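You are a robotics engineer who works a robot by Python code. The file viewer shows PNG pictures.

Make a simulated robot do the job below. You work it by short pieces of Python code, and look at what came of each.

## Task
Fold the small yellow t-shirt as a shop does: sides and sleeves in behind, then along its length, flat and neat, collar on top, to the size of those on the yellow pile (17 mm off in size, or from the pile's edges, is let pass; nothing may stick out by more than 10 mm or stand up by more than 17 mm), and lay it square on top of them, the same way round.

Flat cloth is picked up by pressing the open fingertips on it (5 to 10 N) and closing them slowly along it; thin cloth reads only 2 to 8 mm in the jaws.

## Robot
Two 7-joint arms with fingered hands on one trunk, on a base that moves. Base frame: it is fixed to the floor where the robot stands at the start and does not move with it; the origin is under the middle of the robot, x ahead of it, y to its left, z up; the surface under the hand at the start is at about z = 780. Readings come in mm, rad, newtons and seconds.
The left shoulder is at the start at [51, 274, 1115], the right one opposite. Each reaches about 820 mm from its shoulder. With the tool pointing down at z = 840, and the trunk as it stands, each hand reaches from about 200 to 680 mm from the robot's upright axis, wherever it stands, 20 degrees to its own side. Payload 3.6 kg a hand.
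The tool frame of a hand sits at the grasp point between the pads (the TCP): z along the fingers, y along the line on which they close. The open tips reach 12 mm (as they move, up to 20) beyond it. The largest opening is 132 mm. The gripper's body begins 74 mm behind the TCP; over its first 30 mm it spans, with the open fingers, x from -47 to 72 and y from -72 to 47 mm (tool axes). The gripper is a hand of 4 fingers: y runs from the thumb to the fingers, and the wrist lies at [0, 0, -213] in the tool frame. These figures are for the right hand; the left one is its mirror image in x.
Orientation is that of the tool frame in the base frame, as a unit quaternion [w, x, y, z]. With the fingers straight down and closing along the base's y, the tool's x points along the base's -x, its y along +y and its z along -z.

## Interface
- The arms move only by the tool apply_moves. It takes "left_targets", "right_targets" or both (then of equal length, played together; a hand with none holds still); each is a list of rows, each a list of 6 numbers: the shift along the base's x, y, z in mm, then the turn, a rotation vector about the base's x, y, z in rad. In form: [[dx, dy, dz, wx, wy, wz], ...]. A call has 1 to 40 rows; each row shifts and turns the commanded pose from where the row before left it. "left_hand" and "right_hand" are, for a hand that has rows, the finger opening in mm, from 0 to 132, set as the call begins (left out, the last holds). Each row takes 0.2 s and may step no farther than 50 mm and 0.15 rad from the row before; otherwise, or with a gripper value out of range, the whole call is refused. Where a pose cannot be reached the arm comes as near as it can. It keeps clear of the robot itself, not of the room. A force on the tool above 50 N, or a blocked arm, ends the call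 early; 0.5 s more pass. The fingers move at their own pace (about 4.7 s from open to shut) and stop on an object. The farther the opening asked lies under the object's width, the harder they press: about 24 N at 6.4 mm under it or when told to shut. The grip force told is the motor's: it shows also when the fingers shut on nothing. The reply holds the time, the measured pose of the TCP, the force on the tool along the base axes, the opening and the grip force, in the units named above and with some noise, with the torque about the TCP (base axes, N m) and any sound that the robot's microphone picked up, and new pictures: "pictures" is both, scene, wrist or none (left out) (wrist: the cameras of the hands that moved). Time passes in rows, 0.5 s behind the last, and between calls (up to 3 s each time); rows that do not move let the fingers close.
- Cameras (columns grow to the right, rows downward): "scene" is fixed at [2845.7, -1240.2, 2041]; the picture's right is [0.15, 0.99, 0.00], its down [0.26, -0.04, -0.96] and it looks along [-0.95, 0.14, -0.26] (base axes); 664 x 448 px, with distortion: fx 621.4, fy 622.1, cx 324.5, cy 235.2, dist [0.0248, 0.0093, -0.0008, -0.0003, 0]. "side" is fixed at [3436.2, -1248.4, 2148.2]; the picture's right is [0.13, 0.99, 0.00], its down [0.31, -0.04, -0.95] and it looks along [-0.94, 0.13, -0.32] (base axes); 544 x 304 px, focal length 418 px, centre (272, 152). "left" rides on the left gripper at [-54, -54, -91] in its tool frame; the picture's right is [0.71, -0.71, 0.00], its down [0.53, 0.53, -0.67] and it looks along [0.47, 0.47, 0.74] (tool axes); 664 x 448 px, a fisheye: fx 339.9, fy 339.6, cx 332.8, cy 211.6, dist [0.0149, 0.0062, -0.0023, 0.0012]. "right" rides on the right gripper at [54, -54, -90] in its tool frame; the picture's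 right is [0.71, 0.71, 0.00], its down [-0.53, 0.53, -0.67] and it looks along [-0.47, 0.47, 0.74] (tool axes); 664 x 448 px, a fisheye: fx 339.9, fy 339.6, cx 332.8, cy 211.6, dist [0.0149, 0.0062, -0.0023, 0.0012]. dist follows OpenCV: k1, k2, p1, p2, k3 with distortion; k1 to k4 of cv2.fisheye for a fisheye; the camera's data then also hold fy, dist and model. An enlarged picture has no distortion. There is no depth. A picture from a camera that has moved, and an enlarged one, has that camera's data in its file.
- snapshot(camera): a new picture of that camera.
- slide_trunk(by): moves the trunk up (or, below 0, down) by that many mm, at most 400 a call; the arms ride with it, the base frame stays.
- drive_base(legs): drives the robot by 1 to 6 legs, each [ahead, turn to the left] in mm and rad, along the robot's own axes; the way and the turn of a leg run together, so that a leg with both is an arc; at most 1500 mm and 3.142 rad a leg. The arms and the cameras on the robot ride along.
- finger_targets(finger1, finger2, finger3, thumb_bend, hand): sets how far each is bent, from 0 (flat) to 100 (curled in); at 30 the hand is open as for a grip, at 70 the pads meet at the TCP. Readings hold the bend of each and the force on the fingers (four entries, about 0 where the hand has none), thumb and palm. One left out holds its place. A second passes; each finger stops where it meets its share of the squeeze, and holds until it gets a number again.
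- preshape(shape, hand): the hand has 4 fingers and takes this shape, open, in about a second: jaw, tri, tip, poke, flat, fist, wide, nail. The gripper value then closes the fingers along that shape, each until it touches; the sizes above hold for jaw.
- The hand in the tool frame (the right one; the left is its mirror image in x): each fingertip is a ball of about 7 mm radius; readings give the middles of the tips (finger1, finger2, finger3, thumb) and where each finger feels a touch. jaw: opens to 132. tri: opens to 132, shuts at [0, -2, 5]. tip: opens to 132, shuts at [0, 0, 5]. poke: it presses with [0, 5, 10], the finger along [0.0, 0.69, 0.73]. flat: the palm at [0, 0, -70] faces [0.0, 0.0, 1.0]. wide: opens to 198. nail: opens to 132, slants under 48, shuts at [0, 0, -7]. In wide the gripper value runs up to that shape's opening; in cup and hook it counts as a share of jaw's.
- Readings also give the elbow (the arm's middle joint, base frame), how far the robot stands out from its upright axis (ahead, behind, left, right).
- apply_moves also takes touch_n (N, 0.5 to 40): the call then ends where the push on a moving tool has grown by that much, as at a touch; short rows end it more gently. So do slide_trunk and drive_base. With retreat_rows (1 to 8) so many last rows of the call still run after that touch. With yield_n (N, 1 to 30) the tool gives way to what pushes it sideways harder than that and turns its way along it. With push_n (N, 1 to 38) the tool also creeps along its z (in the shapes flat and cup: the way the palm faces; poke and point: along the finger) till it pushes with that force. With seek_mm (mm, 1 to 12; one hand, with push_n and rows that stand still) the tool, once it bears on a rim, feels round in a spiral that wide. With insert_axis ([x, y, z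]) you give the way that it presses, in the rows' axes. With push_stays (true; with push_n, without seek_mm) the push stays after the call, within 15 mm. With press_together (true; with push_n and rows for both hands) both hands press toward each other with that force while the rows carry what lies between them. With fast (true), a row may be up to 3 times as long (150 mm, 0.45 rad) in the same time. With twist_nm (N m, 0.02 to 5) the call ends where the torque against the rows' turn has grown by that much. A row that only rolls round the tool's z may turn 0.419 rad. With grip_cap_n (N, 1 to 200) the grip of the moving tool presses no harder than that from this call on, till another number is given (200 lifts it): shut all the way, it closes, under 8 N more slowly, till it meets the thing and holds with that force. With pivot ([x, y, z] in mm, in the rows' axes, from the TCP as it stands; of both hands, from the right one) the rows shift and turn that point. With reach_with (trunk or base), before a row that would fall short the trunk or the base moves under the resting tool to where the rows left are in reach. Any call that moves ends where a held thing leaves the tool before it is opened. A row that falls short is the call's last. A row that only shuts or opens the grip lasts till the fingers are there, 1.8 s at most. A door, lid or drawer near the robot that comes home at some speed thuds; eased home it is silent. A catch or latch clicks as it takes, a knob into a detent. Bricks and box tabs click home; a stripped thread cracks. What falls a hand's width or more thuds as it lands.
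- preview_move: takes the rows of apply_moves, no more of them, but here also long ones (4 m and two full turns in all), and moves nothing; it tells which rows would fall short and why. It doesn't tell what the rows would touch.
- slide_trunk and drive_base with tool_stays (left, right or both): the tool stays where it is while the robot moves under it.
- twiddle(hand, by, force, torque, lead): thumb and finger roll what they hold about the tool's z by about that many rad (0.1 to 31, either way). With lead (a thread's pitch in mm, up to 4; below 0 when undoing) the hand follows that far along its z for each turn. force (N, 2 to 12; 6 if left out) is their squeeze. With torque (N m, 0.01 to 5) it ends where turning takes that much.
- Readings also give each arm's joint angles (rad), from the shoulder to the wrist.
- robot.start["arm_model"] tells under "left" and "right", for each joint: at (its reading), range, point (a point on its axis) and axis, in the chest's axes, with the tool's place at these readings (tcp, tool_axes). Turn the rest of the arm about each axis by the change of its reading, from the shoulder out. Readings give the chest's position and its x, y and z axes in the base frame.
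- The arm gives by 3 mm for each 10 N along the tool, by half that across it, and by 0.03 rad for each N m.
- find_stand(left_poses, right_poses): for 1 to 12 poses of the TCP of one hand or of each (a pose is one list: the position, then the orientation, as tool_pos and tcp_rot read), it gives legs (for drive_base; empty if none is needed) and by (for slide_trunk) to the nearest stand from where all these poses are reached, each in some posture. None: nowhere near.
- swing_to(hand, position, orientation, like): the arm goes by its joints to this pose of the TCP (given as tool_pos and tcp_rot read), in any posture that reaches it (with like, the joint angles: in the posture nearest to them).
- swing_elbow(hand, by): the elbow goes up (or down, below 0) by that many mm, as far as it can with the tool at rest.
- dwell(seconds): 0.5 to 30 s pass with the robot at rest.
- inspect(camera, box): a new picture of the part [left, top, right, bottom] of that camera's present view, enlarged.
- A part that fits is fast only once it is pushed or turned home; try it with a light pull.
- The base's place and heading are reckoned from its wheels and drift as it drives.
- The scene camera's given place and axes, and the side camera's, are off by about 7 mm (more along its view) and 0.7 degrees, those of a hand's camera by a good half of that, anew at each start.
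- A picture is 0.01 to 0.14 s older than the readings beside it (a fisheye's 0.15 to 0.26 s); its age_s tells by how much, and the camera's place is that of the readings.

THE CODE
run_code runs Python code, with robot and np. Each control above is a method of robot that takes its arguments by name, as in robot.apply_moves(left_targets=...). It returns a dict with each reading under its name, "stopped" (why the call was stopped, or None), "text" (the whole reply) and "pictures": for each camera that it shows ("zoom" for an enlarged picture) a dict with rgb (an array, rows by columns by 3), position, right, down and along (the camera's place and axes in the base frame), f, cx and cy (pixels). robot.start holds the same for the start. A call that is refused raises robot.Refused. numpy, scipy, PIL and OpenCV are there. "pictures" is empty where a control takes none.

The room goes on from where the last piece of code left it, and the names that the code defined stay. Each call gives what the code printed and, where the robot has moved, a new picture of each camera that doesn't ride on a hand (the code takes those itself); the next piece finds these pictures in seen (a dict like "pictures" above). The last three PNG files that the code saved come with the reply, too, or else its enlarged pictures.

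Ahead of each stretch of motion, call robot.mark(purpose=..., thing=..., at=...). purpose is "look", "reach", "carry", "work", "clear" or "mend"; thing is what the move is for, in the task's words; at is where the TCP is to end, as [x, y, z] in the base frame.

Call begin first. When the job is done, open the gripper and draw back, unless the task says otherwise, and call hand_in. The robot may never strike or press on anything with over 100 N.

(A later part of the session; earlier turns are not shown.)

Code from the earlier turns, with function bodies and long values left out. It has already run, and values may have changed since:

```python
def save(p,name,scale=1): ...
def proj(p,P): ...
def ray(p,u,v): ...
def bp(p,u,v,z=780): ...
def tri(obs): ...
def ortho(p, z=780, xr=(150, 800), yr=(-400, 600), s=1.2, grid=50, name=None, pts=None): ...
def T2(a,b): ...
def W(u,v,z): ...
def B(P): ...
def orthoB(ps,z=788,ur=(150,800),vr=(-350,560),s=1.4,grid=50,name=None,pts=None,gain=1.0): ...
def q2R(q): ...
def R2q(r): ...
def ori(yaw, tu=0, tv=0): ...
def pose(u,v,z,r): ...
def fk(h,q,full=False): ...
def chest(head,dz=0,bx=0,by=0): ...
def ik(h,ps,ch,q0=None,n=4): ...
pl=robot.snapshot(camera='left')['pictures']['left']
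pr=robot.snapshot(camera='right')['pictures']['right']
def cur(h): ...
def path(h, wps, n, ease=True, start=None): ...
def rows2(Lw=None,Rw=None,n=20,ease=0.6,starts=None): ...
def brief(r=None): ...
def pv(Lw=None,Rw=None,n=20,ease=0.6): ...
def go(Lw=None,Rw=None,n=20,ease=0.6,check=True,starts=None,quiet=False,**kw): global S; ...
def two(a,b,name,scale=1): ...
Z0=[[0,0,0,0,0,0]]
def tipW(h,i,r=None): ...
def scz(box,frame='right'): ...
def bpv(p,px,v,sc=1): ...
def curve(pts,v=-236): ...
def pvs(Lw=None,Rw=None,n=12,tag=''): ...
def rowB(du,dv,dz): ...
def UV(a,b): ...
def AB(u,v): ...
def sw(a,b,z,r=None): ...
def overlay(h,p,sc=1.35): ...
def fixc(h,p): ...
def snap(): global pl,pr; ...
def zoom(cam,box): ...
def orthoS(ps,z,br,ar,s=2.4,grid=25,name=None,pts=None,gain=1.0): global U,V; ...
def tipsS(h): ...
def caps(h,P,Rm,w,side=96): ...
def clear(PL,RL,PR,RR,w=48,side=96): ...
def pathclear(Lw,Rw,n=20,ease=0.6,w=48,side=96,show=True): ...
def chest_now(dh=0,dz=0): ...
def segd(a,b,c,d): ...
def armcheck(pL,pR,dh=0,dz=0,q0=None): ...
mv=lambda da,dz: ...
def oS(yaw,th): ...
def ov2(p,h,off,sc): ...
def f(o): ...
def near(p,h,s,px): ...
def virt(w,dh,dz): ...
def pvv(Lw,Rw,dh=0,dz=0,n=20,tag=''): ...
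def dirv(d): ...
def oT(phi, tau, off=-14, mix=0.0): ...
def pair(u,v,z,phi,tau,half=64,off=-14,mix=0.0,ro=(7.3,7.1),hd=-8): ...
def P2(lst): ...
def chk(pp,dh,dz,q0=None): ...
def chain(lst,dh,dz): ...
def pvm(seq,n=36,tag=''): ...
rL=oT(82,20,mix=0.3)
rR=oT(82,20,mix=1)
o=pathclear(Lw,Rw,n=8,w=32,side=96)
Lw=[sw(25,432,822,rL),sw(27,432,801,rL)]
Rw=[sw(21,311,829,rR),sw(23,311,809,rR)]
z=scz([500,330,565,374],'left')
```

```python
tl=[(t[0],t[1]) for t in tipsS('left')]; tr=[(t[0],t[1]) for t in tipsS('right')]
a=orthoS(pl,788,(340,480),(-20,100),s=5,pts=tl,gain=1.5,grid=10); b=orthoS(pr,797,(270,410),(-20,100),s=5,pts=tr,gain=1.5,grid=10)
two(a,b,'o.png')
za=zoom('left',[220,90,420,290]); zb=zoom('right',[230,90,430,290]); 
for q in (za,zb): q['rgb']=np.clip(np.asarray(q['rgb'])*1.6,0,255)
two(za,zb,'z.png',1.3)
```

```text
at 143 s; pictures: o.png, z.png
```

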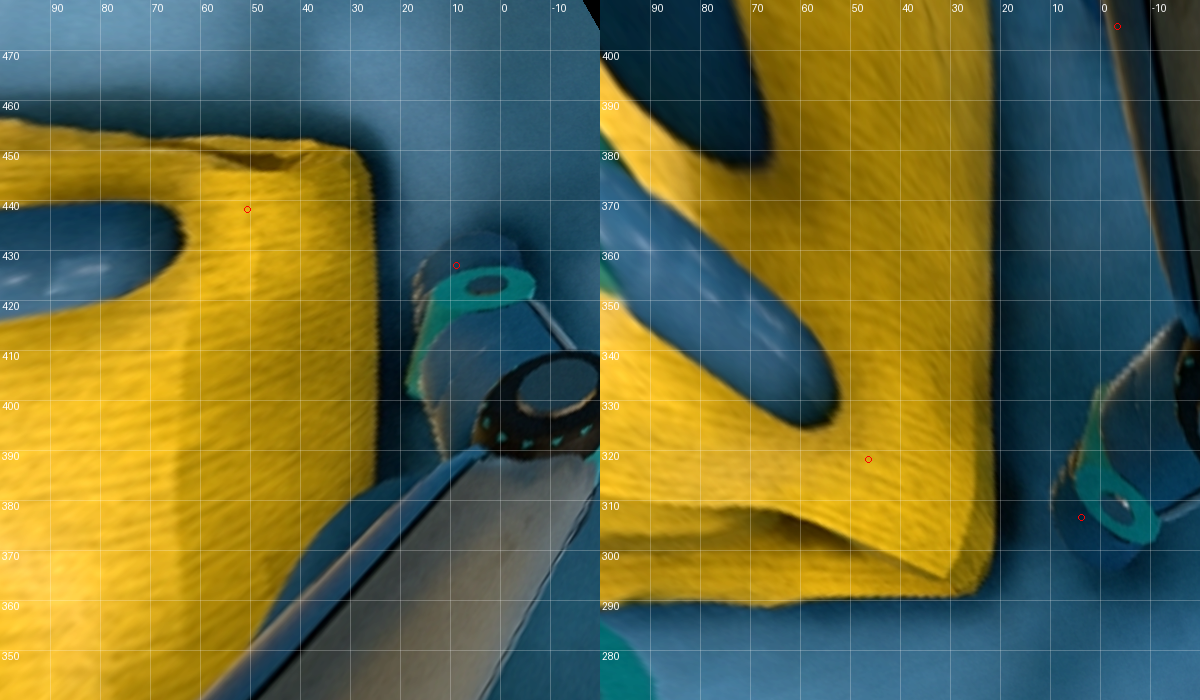

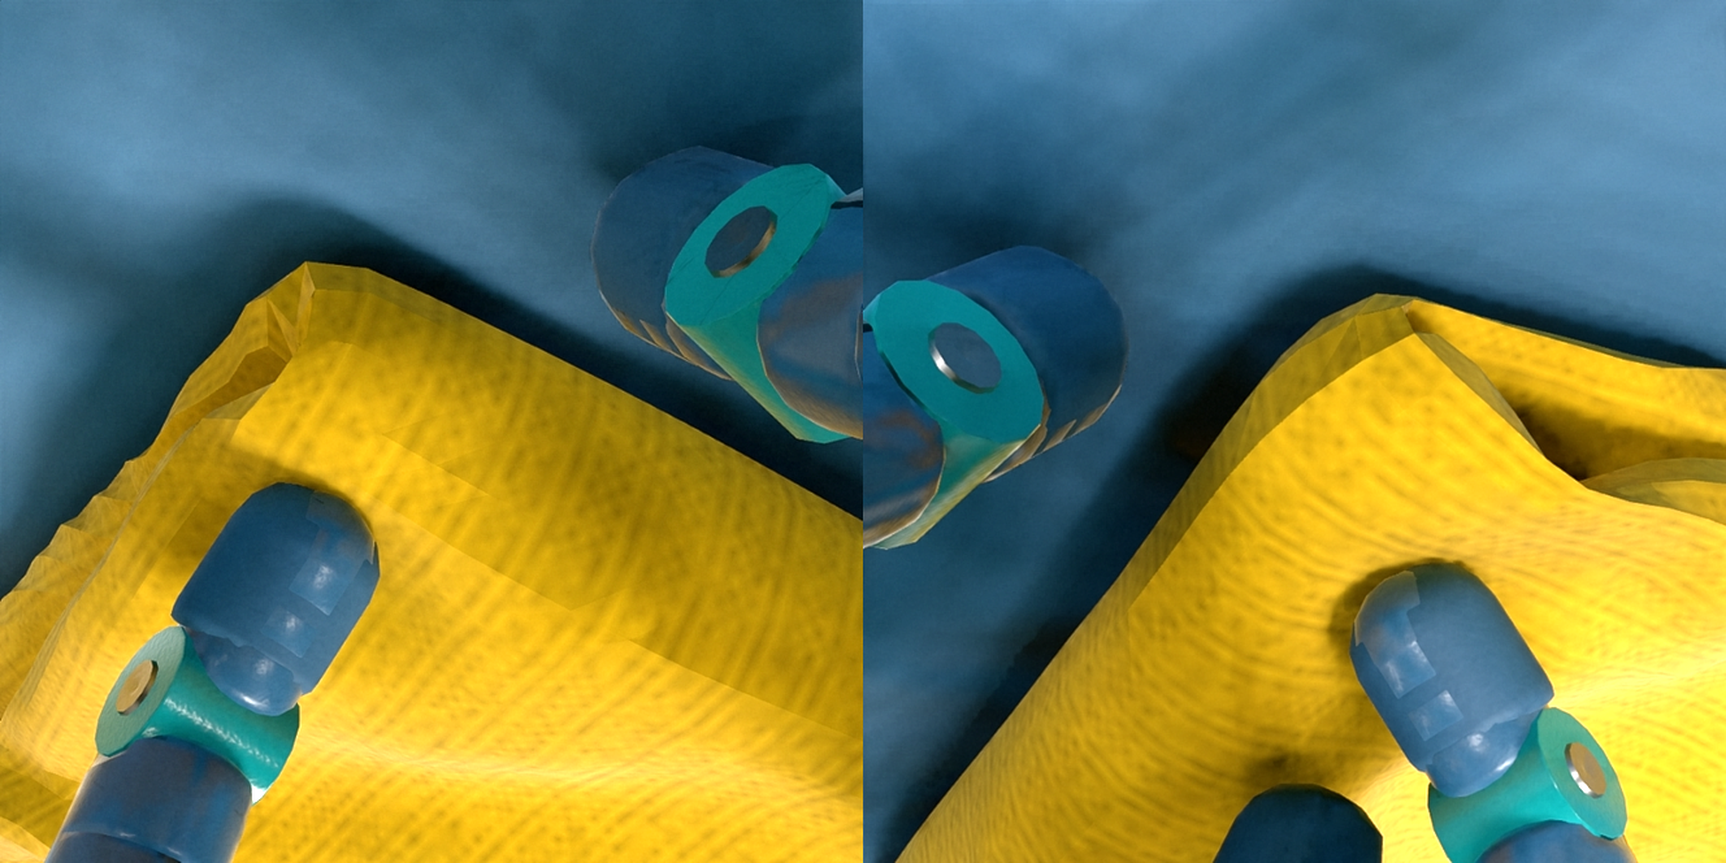

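```python
S=robot.apply_moves(left_targets=Z0*3,right_targets=Z0*3,push_n=7); brief()
rw=[rowB(0,0,-0.4)]*10+Z0*3
S=robot.apply_moves(left_targets=rw,right_targets=rw,left_hand=0,right_hand=0,push_n=7,grip_cap_n=7); brief()
snap(); two(pl,pr,'h.png',1.3)
z=scz([500,330,565,374],'left'); save(z,'s.png',1.4)
za=zoom('left',[220,90,420,290]); zb=zoom('right',[230,90,430,290]); 
for q in (za,zb): q['rgb']=np.clip(np.asarray(q['rgb'])*1.5,0,255)
two(za,zb,'z.png',1.3)
print([[round(float(tipW(h,i)[2]),1) for i in range(4)] for h in ('left','right')])
```

```text
t 143.9 stopped: None
  left [432.1 -31.8 795.9] yaw 67.6 z [ 0.07  0.33 -0.94] F [ 0.  -1.6  4.6] w 33.0 grip 0.0 ff [0.0, 0.0, 0.0, 0.0, 4.2, 0.0]
     tips [[-96.0, -0.3, -9.9], [0.0, 23.5, 4.9], [95.9, 0.2, -8.3], [-0.2, -21.7, 4.3]] q [ 1.73  0.06 -1.7   1.2  -1.51  1.5  -0.53]
  right [312.1 -19.  802.6] yaw 67.7 z [ 0.13  0.31 -0.94] F [ 1.1 -0.4  3.7] w 34.1 grip 0.1 ff [0.0, 0.0, 0.0, 0.1, 2.8, 0.0]
     tips [[92.2, 0.0, -6.5], [-0.3, 23.6, 5.3], [-96.5, 0.0, -8.8], [-0.2, -21.5, 5.1]] q [ 1.05  0.5  -1.19  2.22  0.94 -1.51  0.65]
t 148.6 stopped: None
  left [432.  -30.5 792.2] yaw 67.4 z [ 0.07  0.34 -0.94] F [0.3 1.7 8.1] w 0.0 grip 7.1 ff [0.0, 0.0, 0.0, 0.1, 0.0, 0.0]
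     tips [[-74.5, 0.5, 4.2], [0.2, 12.1, 5.9], [76.6, -0.4, 2.9], [0.1, -0.3, 5.5]] q [ 1.73  0.05 -1.7   1.19 -1.51  1.5  -0.53]
  right [313.1 -16.8 800.3] yaw 68.2 z [ 0.13  0.33 -0.94] F [2.6 1.4 9.7] w 0.0 grip 7.1 ff [0.0, 0.1, 0.0, 0.1, 0.1, 0.0]
     tips [[74.9, -0.2, 4.0], [0.0, 8.8, 6.0], [-76.6, 0.6, 4.1], [0.5, 1.3, 2.8]] q [ 1.05  0.51 -1.2   2.21  0.92 -1.5   0.63]
[[784.1, 790.8, 793.8, 786.9], [796.2, 797.8, 796.9, 798.1]]
at 149 s; pictures: scene, side, h.png, s.png, z.png
```

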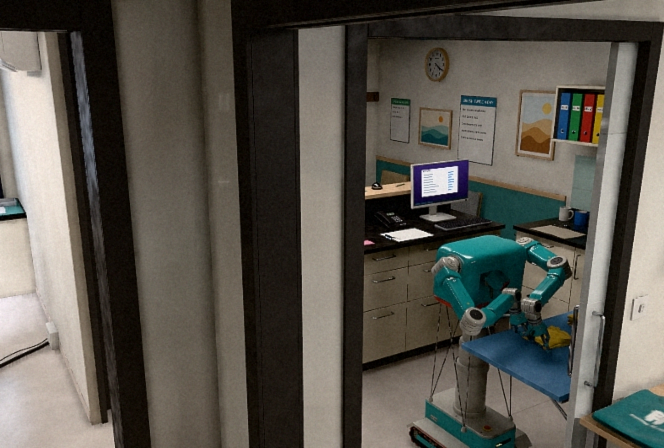

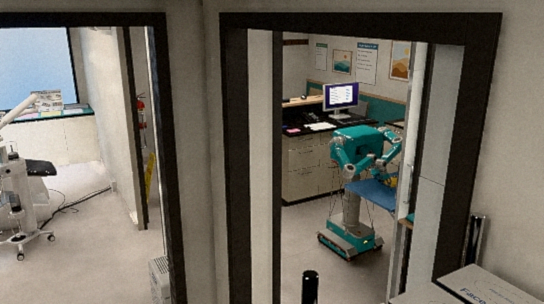

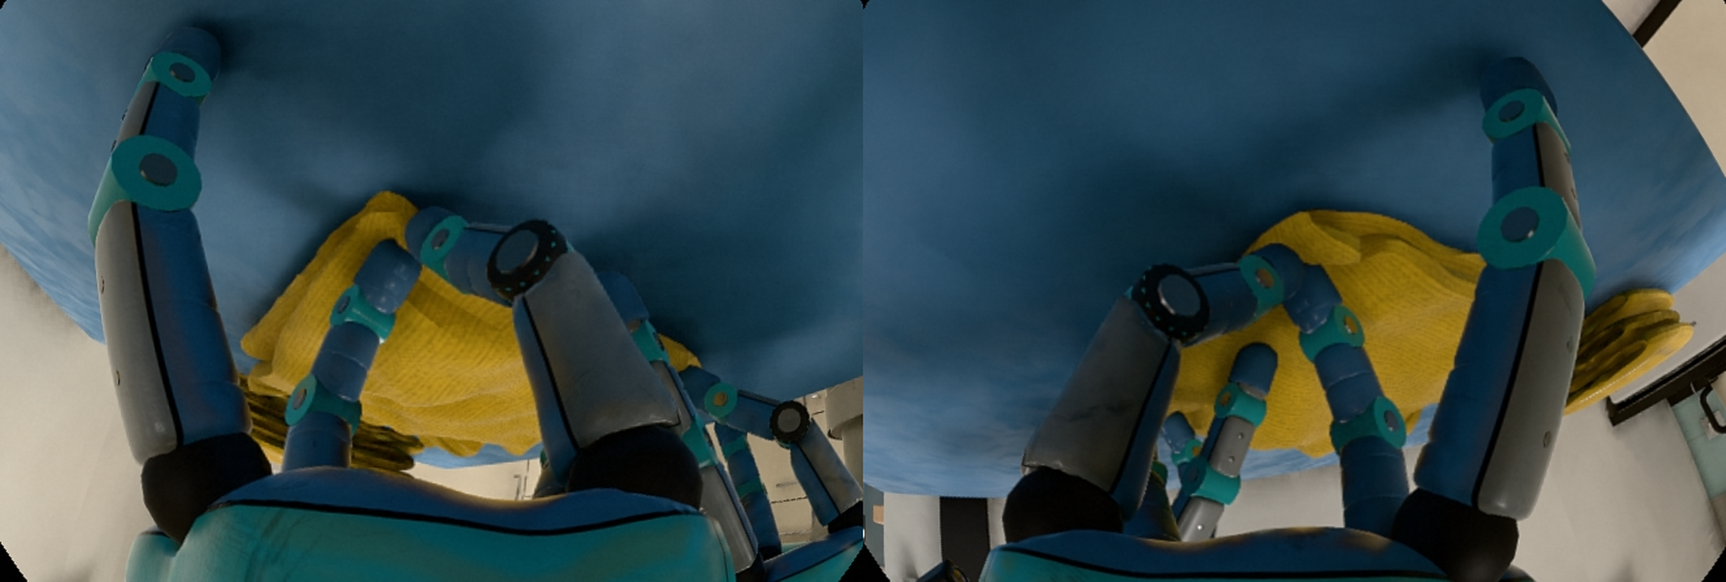

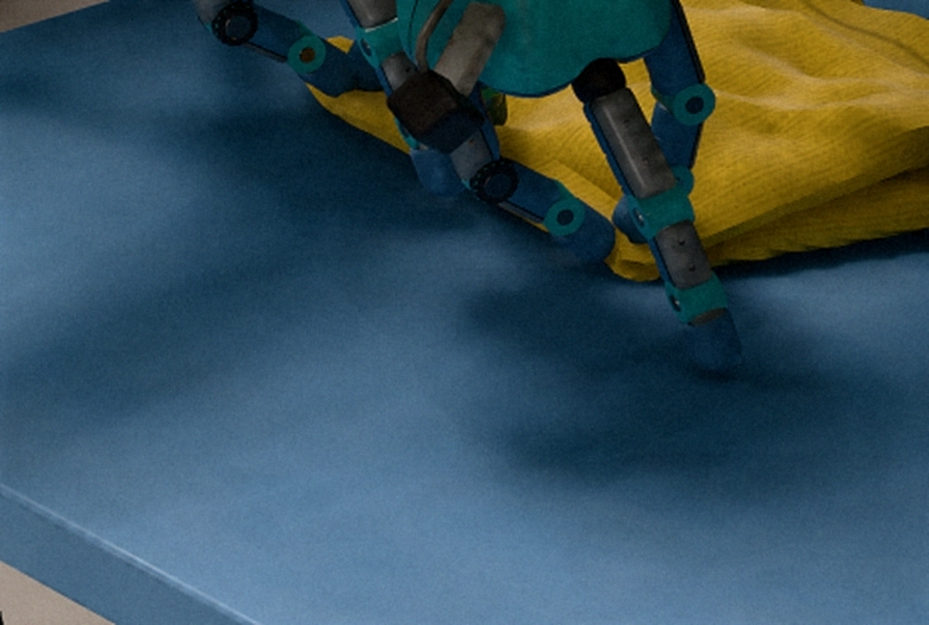

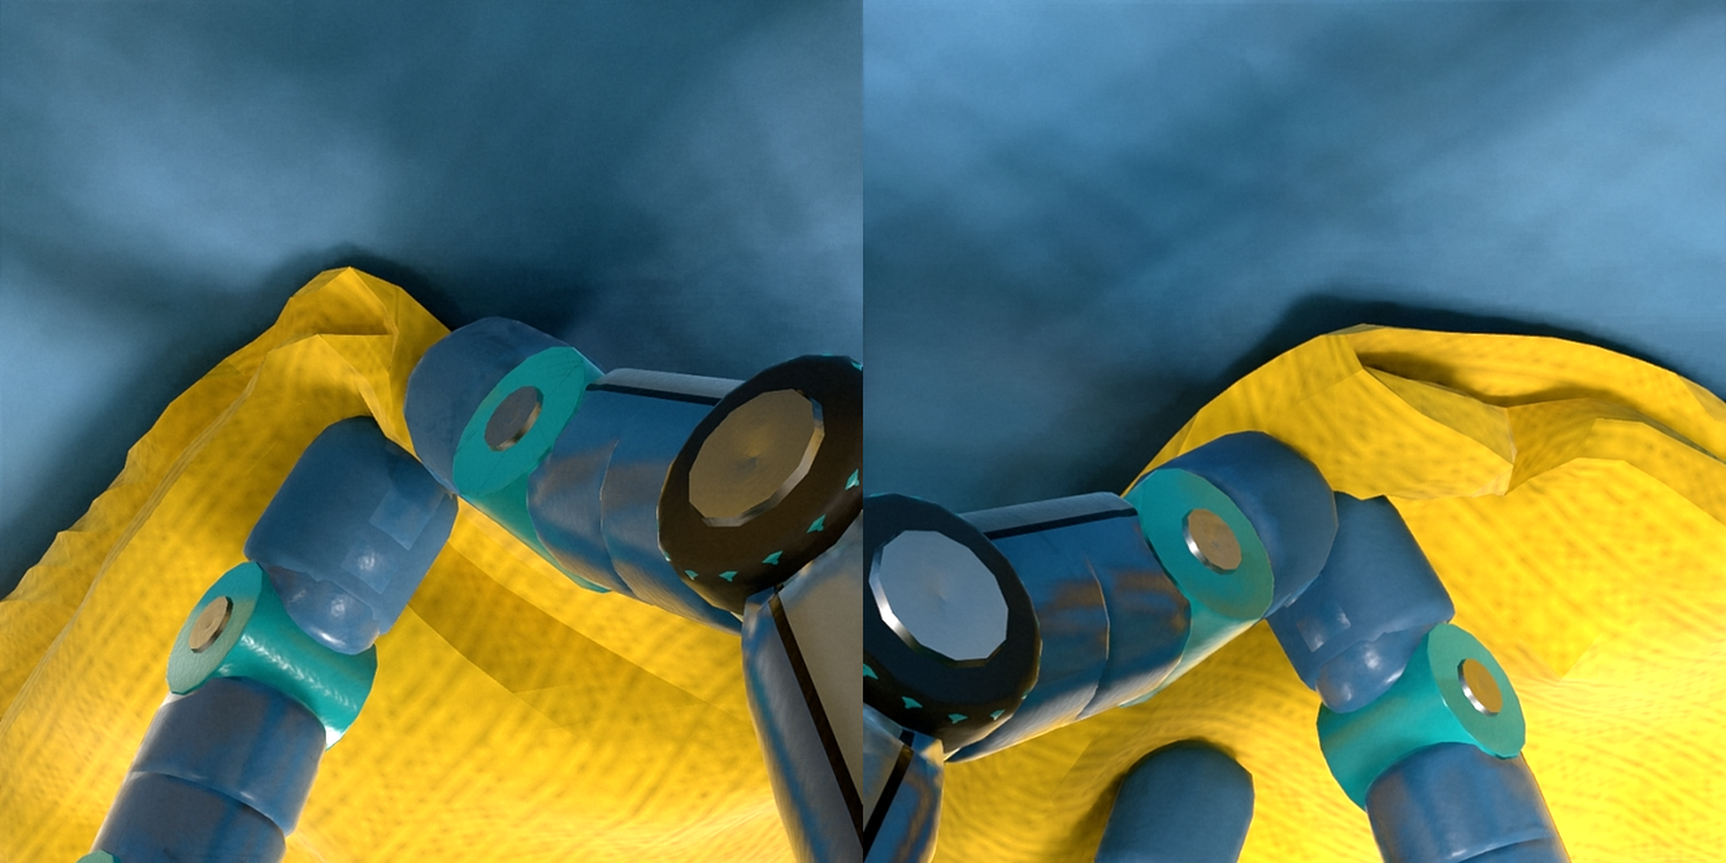

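```python
def oL(yaw,t,side):
    d=dirv(yaw)*t+dirv(yaw-90)*side; return ori(yaw,d[0],d[1])
rL=oL(68,6,-2.5); rR=oL(68,6,2.5)
Lw=[sw(31,432,812,rL),sw(38,431,828,rL)]; Rw=[sw(28,311.5,820,rR),sw(35,312,836,rR)]
o=pathclear(Lw,Rw,n=6,w=36,side=96)
print(clear(W(*Lw[-1][:3]),rL,W(*Rw[-1][:3]),rR,10,77))
armcheck(pose(*Lw[-1]),pose(*Rw[-1]))
robot.mark(purpose='mend',thing='fold edge of the folded yellow t-shirt',at=[float(x) for x in W(*UV(38,431),795)])
go(Lw,Rw,n=6,left_hand=38,right_hand=38)
snap(); two(pl,pr,'h.png',1.3)
z=scz([500,330,565,374],'left'); save(z,'s.png',1.4)
tl=[(t[0],t[1]) for t in tipsS('left')]; tr=[(t[0],t[1]) for t in tipsS('right')]
a=orthoS(pl,791,(340,480),(-20,100),s=5,pts=tl,gain=1.4,grid=10); b=orthoS(pr,800,(270,410),(-20,100),s=5,pts=tr,gain=1.4,grid=10)
two(a,b,'o.png'); print(np.round(tl),np.round(tr))
```

```text
[9.1, 9.4, 9.7, 9.9, 9.9, 9.1, 8.4] (8.4, 'f+x', 'f2b') (8.4, 'f+x', 'f2b')
(14.3, 'f+x', 'f-x')
dh 0.00 err 0 0 j2 0.27 0.35 j4 1.39 2.05 j7 -0.56 0.68 | Lfore-Rhand 125 Rfore-Lhand 128 fore-fore 125 elbows [ 354.  220. 1120.] [ 359. -303.  992.]
t 150.1 stopped: None
  left [431.7 -22.7 825. ] yaw 67.7 z [-0.    0.11 -0.99] F [-0.1 -0.2  0. ] w 37.9 grip 0.1 ff [0.0, 0.1, 0.0, 0.1, 0.0, 0.1]
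     tips [[-95.8, -0.5, -9.2], [0.0, 25.7, 5.2], [94.2, -0.4, -6.6], [-0.2, -26.4, 5.9]] q [ 1.71  0.27 -1.58  1.4  -1.46  1.38 -0.56]
  right [313.3  -9.7 832.2] yaw 67.8 z [ 0.07  0.07 -0.99] F [0.1 0.7 0.3] w 40.6 grip 0.1 ff [0.1, 0.1, 0.0, 0.1, 0.1, 0.1]
     tips [[96.3, 0.0, -9.2], [0.0, 26.0, 5.2], [-95.0, 0.0, -8.7], [0.0, -25.5, 4.0]] q [ 1.23  0.35 -1.16  2.05  1.18 -1.75  0.69]
[[524.  13.]
 [437.  63.]
 [339.  59.]
 [424.  13.]] [[218.  57.]
 [318.  59.]
 [403.  10.]
 [306.  10.]]
at 150 s; pictures: scene, side, h.png, s.png, o.png
```

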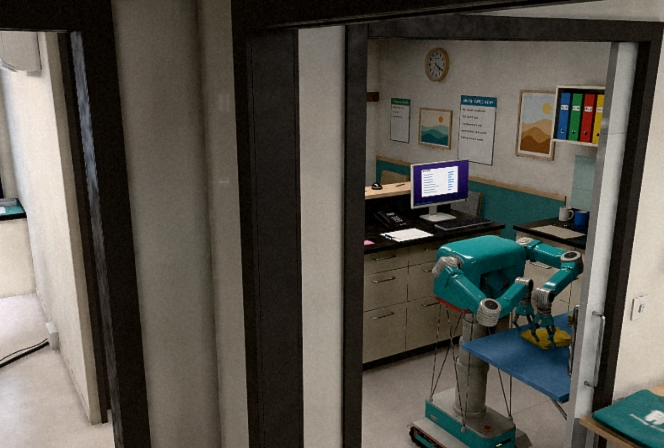

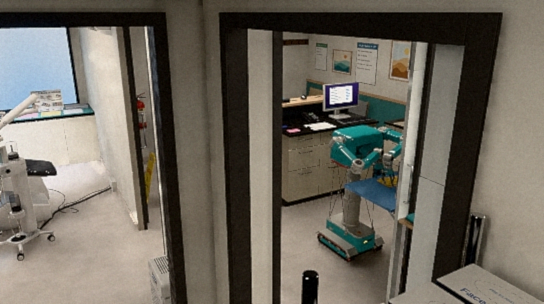

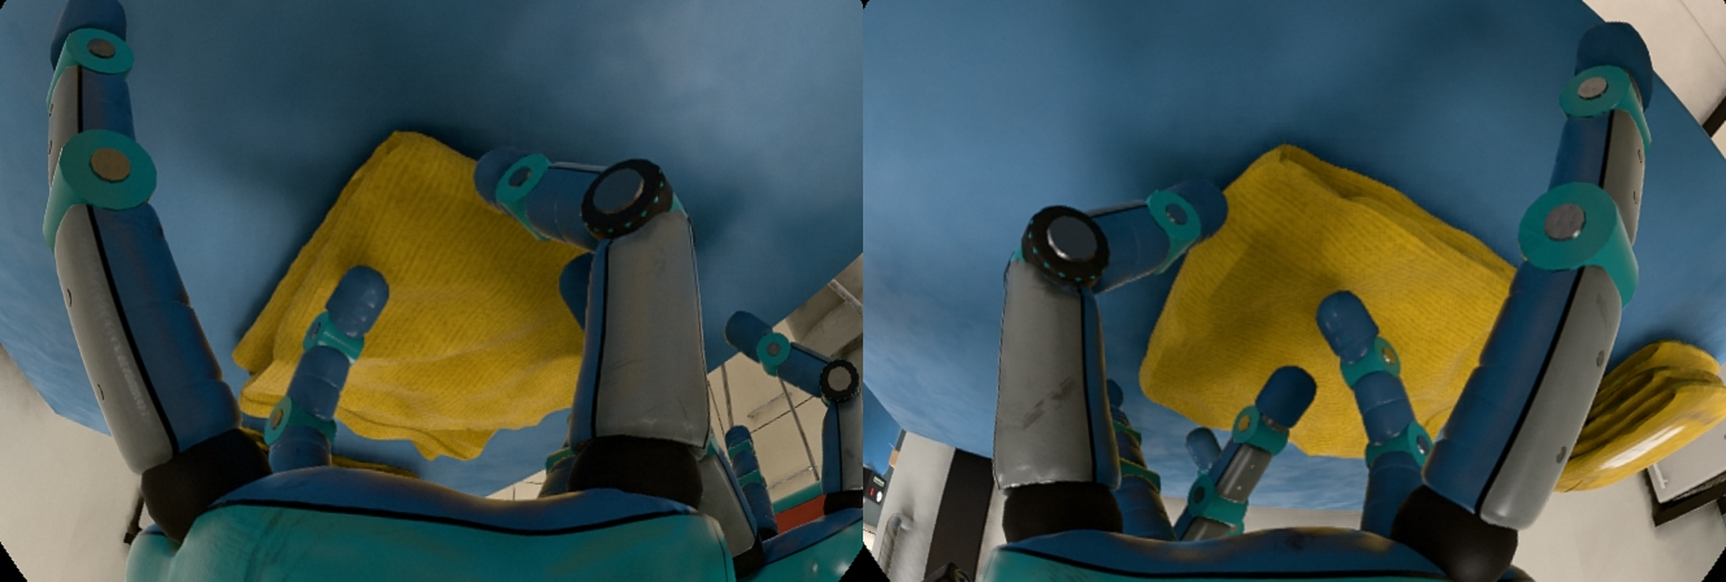

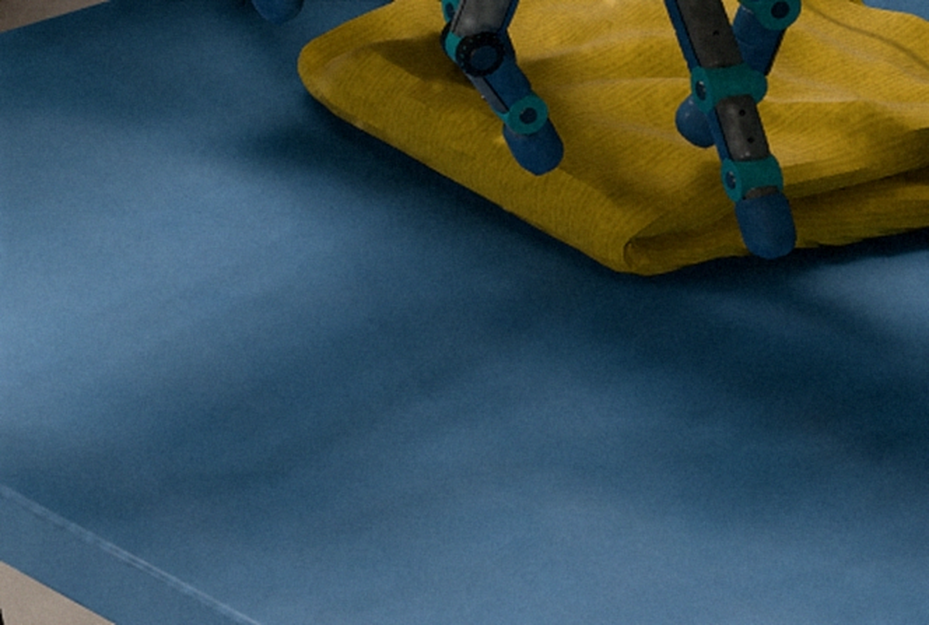

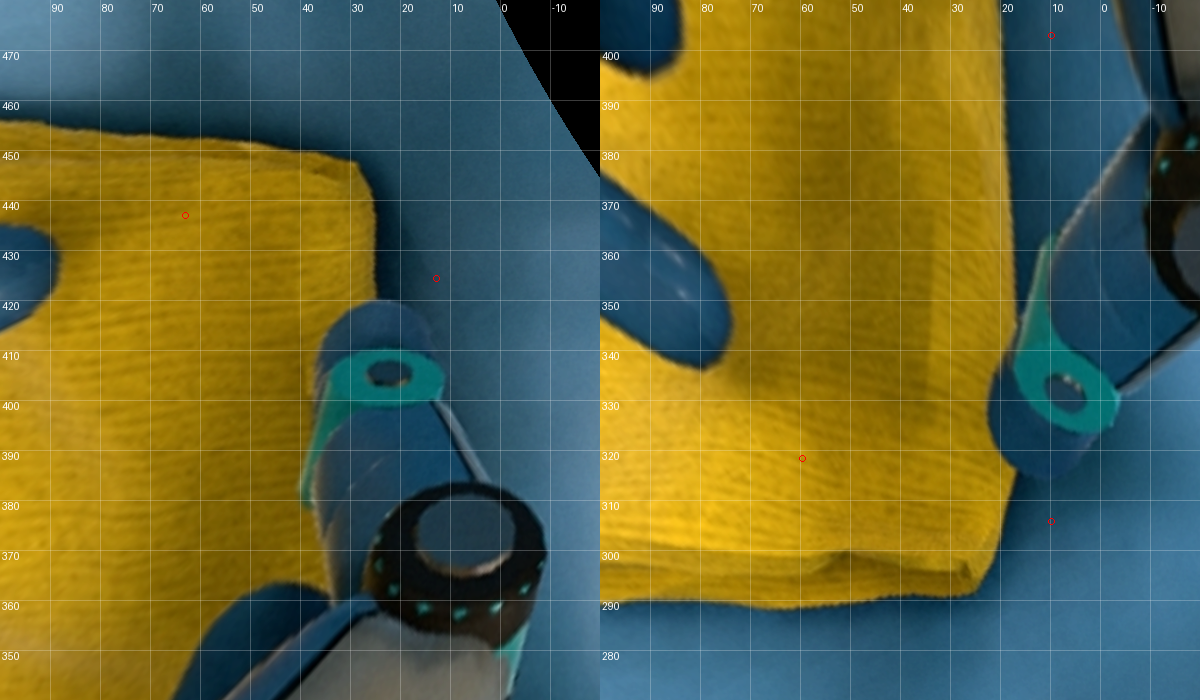

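```python
rL=oL(68,4,-2.5); rR=oL(68,4,2.5)
Lw=[sw(38.5,431,796,rL)]; Rw=[sw(33,312,804,rR)]
go(Lw,Rw,n=4,quiet=True)
S=robot.apply_moves(left_targets=Z0*5,right_targets=Z0*5,push_n=7); brief()
snap()
z=scz([500,330,565,374],'left'); save(z,'s.png',1.4)
za=zoom('left',[220,90,420,290]); zb=zoom('right',[230,90,430,290]); 
for q in (za,zb): q['rgb']=np.clip(np.asarray(q['rgb'])*1.5,0,255)
two(za,zb,'z.png',1.3)
print([[round(float(tipW(h,i)[2]),1) for i in range(4)] for h in ('left','right')]); print(np.round(tipsS('left')),np.round(tipsS('right')))
```

```text
t 152.7 stopped: None
  left [432.5 -21.3 793.9] yaw 67.9 z [-0.02  0.08 -1.  ] F [-0.3  0.1  5.9] w 37.4 grip 0.1 ff [0.0, 0.0, 0.1, 0.0, 0.0, 0.0]
     tips [[-95.8, -0.5, -9.2], [0.2, 25.4, 5.5], [91.9, -0.1, -5.7], [-0.2, -26.4, 5.9]] q [ 1.64  0.26 -1.61  1.38 -1.5   1.32 -0.58]
  right [313.8 -10.9 800.8] yaw 68.3 z [ 0.07  0.05 -1.  ] F [0.8 0.7 4.1] w 39.4 grip 0.1 ff [0.0, 0.1, 0.1, 0.0, 0.1, 0.0]
     tips [[96.3, -0.6, -10.1], [0.0, 26.0, 5.2], [-94.8, -0.5, -8.2], [0.0, -25.5, 4.0]] q [ 1.19  0.34 -1.22  2.01  1.12 -1.71  0.66]
[[798.6, 790.2, 803.8, 786.2], [806.4, 797.6, 813.3, 794.9]]
[[524.  15.]
 [437.  64.]
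 [342.  61.]
 [425.  14.]] [[218.  55.]
 [319.  58.]
 [404.   9.]
 [306.   8.]]
at 153 s; pictures: scene, side, s.png, z.png
```

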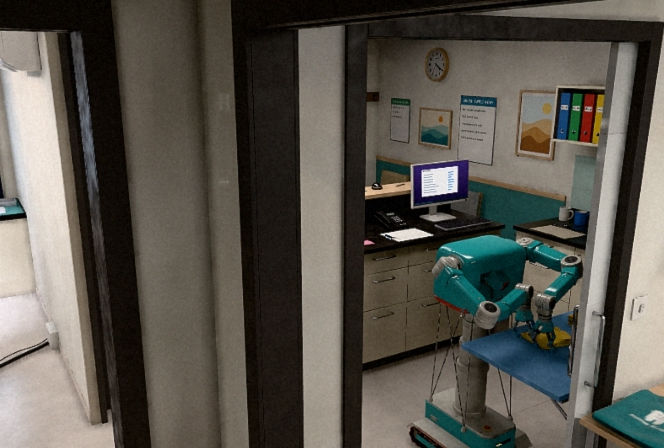

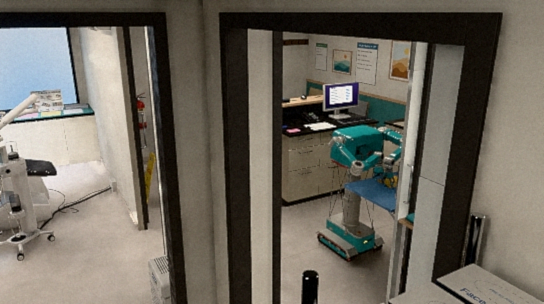

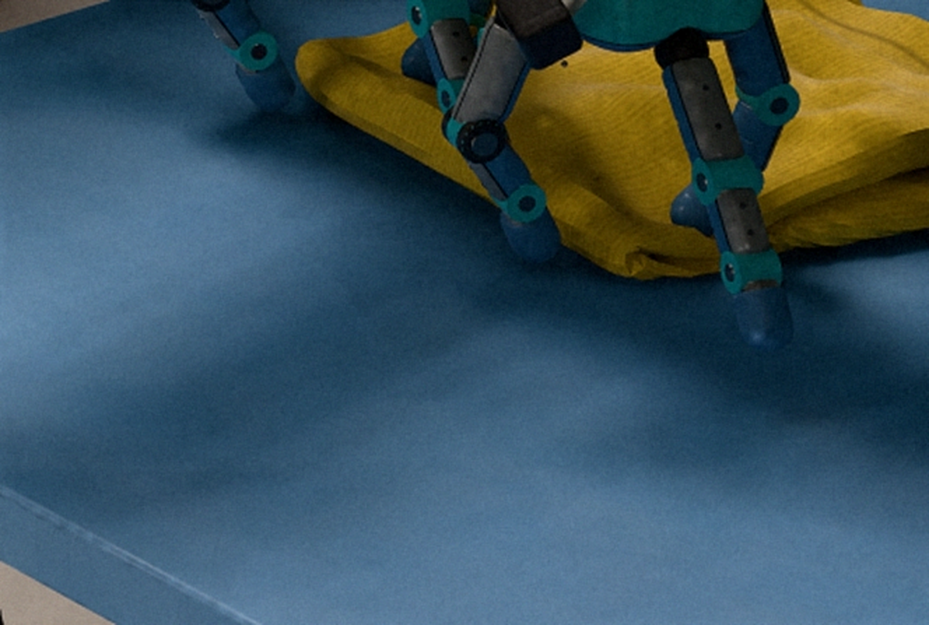

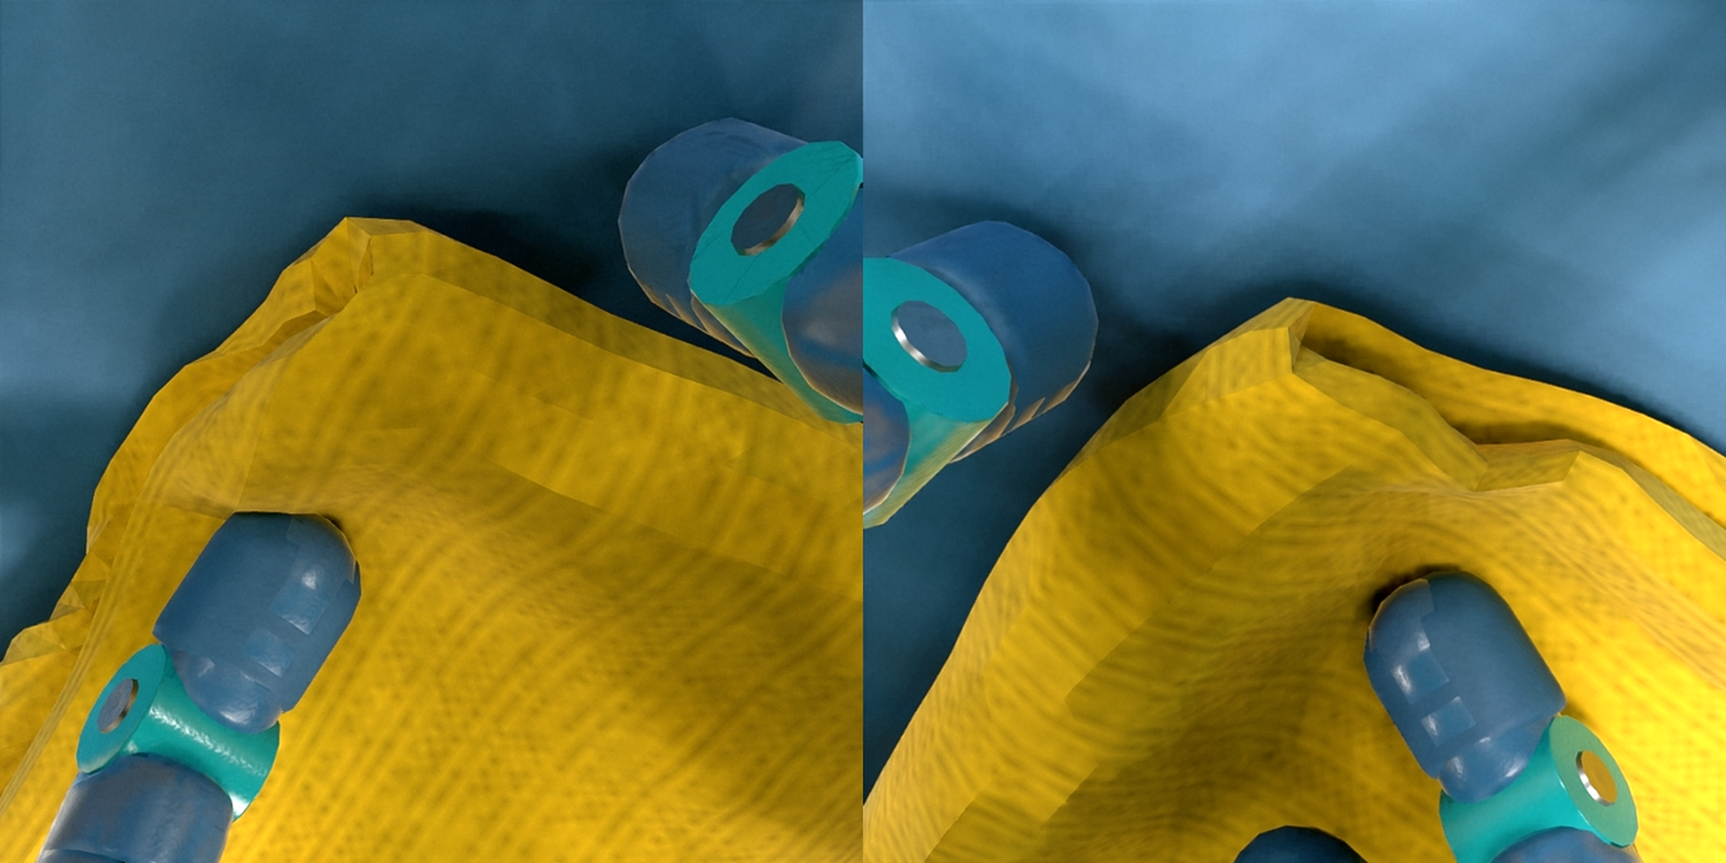

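```python
S=robot.apply_moves(left_targets=Z0*12,right_targets=Z0*12,left_hand=0,right_hand=0,push_n=7,grip_cap_n=7); brief()
snap(); two(pl,pr,'h.png',1.3)
z=scz([500,330,565,374],'left'); save(z,'s.png',1.4)
za=zoom('left',[220,90,420,290]); zb=zoom('right',[230,90,430,290]); 
for q in (za,zb): q['rgb']=np.clip(np.asarray(q['rgb'])*1.5,0,255)
two(za,zb,'z.png',1.3)
print([[round(float(tipW(h,i)[2]),1) for i in range(4)] for h in ('left','right')]); print(np.round(tipsS('left')),np.round(tipsS('right')))
```

```text
t 157.0 stopped: None
  left [432.  -21.  793.7] yaw 67.9 z [-0.02  0.08 -1.  ] F [-0.3  0.1  6.8] w 11.5 grip 7.1 ff [0.0, 0.0, 0.1, 0.1, 0.0, 0.0]
     tips [[-76.2, 0.1, 3.6], [0.0, 17.7, 4.3], [78.3, -1.1, 3.2], [0.1, -0.5, 4.3]] q [ 1.64  0.27 -1.61  1.38 -1.5   1.32 -0.58]
  right [313.9 -10.7 799.8] yaw 68.3 z [ 0.07  0.05 -1.  ] F [0.6 0.6 7.8] w 10.7 grip 7.7 ff [0.1, 0.1, 0.0, 0.0, 0.1, 0.0]
     tips [[74.6, 0.1, 4.2], [0.5, 17.6, 4.4], [-74.6, -0.2, 4.6], [0.1, 0.4, 3.7]] q [ 1.19  0.34 -1.23  2.01  1.12 -1.7   0.65]
[[786.6, 790.6, 794.1, 789.4], [792.2, 796.7, 798.6, 796.1]]
[[505.  21.]
 [435.  57.]
 [354.  57.]
 [430.  39.]] [[240.  51.]
 [316.  51.]
 [385.  15.]
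 [313.  34.]]
at 161 s; pictures: scene, side, h.png, s.png, z.png
```

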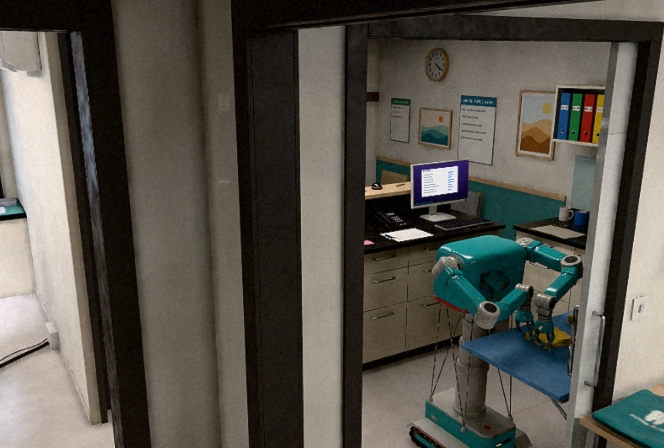

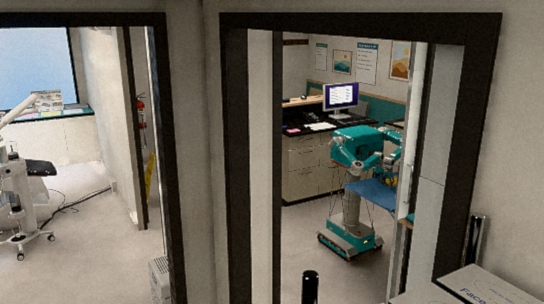

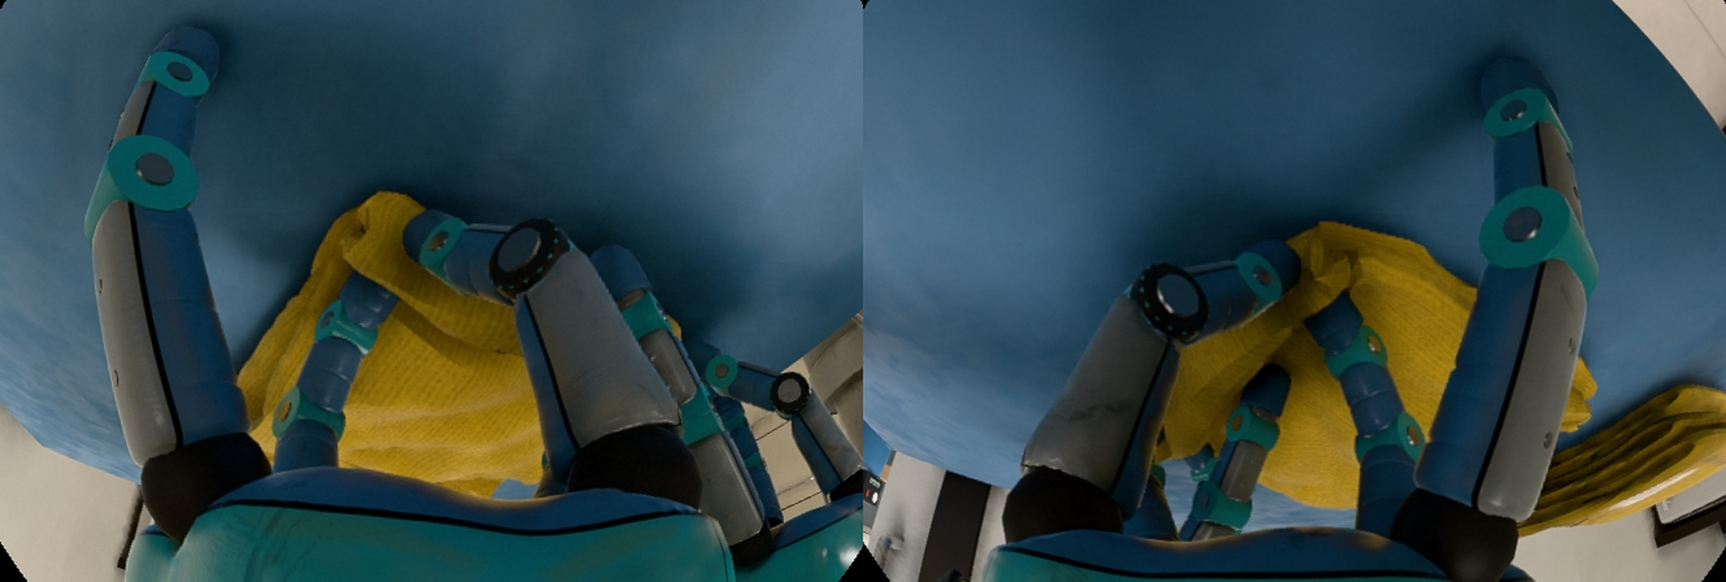

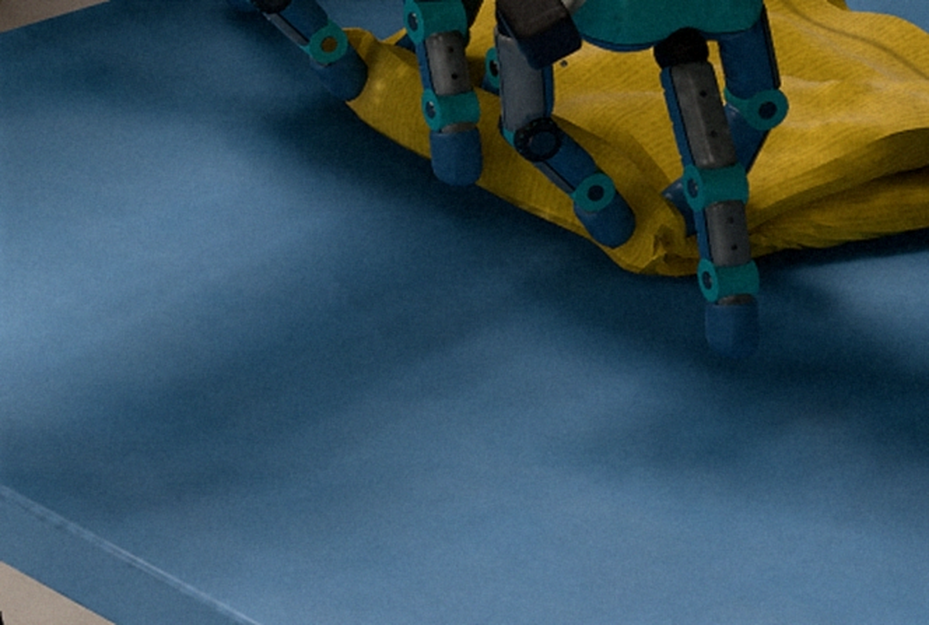

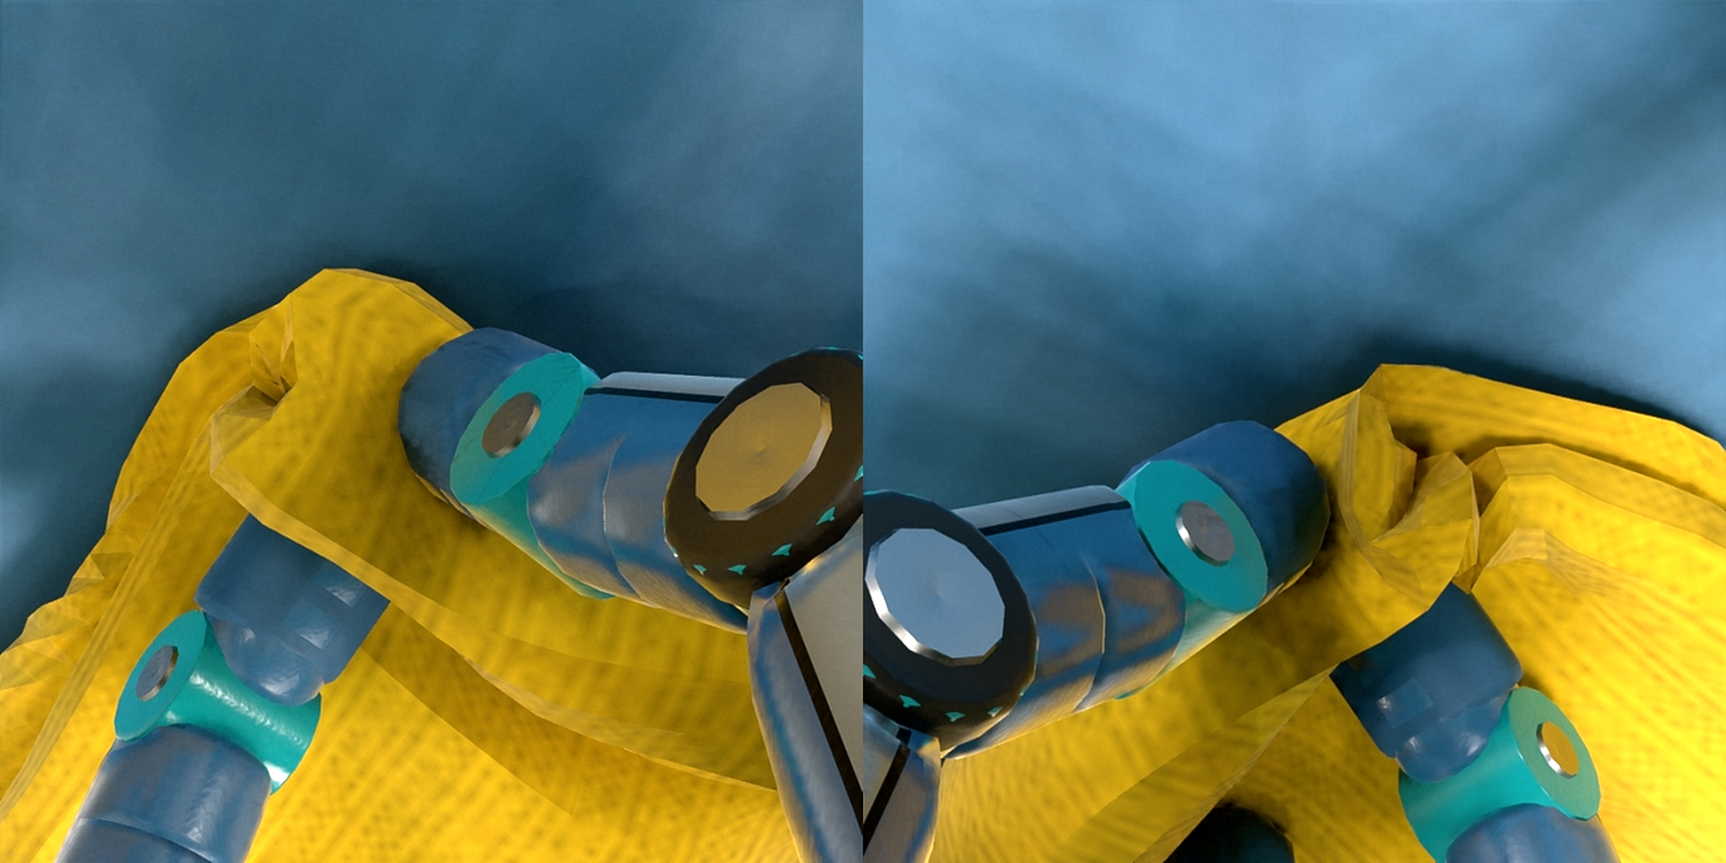

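```python
def pr2(u,v,z,phi,tau,mL=0.0,mR=0.0,sL=-2.5,sR=2.5,hd=-8,ro=(7.4,6.5),half=63.3,off=-11.5):
    e=dirv(phi-90)*half; o=dirv(hd)*ro[0]; out=[]
    for sg,m,s,oo,dz in ((1,mL,sL,0*o,0),(-1,mR,sR,o,ro[1])):
        d=dirv(phi+off*m)*tau+dirv(phi+off-90)*s
        out.append((u+sg*e[0]+oo[0],v+sg*e[1]+oo[1],z+dz,ori(phi+off,d[0],d[1])))
    return tuple(out)
c0=(cur('left')[0][:2]+cur('right')[0][:2]-dirv(-8)*7.4)/2; print(c0,pr2(*c0,794,79.5,4,1,1)[0][:3],pr2(*c0,794,79.5,4,1,1)[1][:3])
Lw,Rw=P2([pr2(*(c0+dirv(79.5)*6),825,79.5,3,1,1),pr2(*(c0+dirv(79.5)*24),885,79.5,0,1,1)])
o=pathclear(Lw,Rw,n=8,w=20,side=77)
robot.mark(purpose='carry',thing='folded yellow t-shirt to the yellow pile',at=[float(x) for x in W(325,427,858)])
S=robot.apply_moves(left_targets=Z0*2,right_targets=Z0*2,left_hand=0,right_hand=0,grip_cap_n=18); brief()
go(Lw,Rw,n=9)
snap(); two(pl,pr,'h.png',1.3)
z=scz([490,305,575,374],'left'); save(z,'s.png',1.4)
```

```text
[369.29663951 -15.36114061] (np.float64(431.536675161328), np.float64(-26.896649368979126), 794) (np.float64(314.384587572419), np.float64(-4.855512788777739), 800.5)
[17.6, 15.1, 11.3, 6.9, 3.2, 2.3, 3.3, 5.0, 6.4] (2.3, 'f+x', 'f-x') (6.4, 'f+x', 'f-x')
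t 162.2 stopped: None
  left [432.2 -20.9 793.2] yaw 67.9 z [-0.02  0.08 -1.  ] F [-0.6  0.4  6.1] w 11.5 grip 18.0 ff [0.1, 0.0, 0.0, 0.1, 0.0, 0.0]
     tips [[-76.2, 0.1, 3.6], [-0.2, 17.2, 3.2], [78.3, -1.1, 3.2], [1.1, -0.6, 3.0]] q [ 1.64  0.27 -1.61  1.38 -1.5   1.32 -0.58]
  right [313.9 -10.6 799.6] yaw 68.3 z [ 0.07  0.05 -1.  ] F [0.8 1.4 7.2] w 10.9 grip 18.0 ff [0.0, 0.1, 0.0, 0.0, 0.0, 0.0]
     tips [[75.5, -0.7, 3.0], [-0.9, 17.8, 3.5], [-76.4, 0.6, 4.1], [0.5, 0.2, 3.2]] q [ 1.19  0.34 -1.23  2.01  1.12 -1.7   0.65]
t 164.5 stopped: None
  left [436.3  -3.9 882.3] yaw 68.0 z [-0.04  0.01 -1.  ] F [-0.4 -0.  -0.3] w 11.4 grip 18.2 ff [0.0, 0.0, 0.1, 0.0, 0.0, 0.0]
     tips [[-75.6, 0.6, 4.2], [-0.2, 17.2, 3.2], [76.2, 0.4, 4.3], [1.1, -0.6, 3.0]] q [ 1.74  0.43 -1.48  1.5  -1.38  1.4  -0.61]
  right [318.8  18.4 889.8] yaw 67.8 z [ 0.03 -0.01 -1.  ] F [ 0.2  0.5 -0.2] w 10.6 grip 18.4 ff [0.1, 0.0, 0.0, 0.0, 0.1, 0.0]
     tips [[74.3, -0.2, 4.2], [0.7, 17.2, 2.2], [-76.4, 0.6, 4.1], [0.5, 0.2, 3.2]] q [ 1.54  0.3  -1.2   1.88  1.48 -1.69  0.72]
at 165 s; pictures: scene, side, h.png, s.png
```

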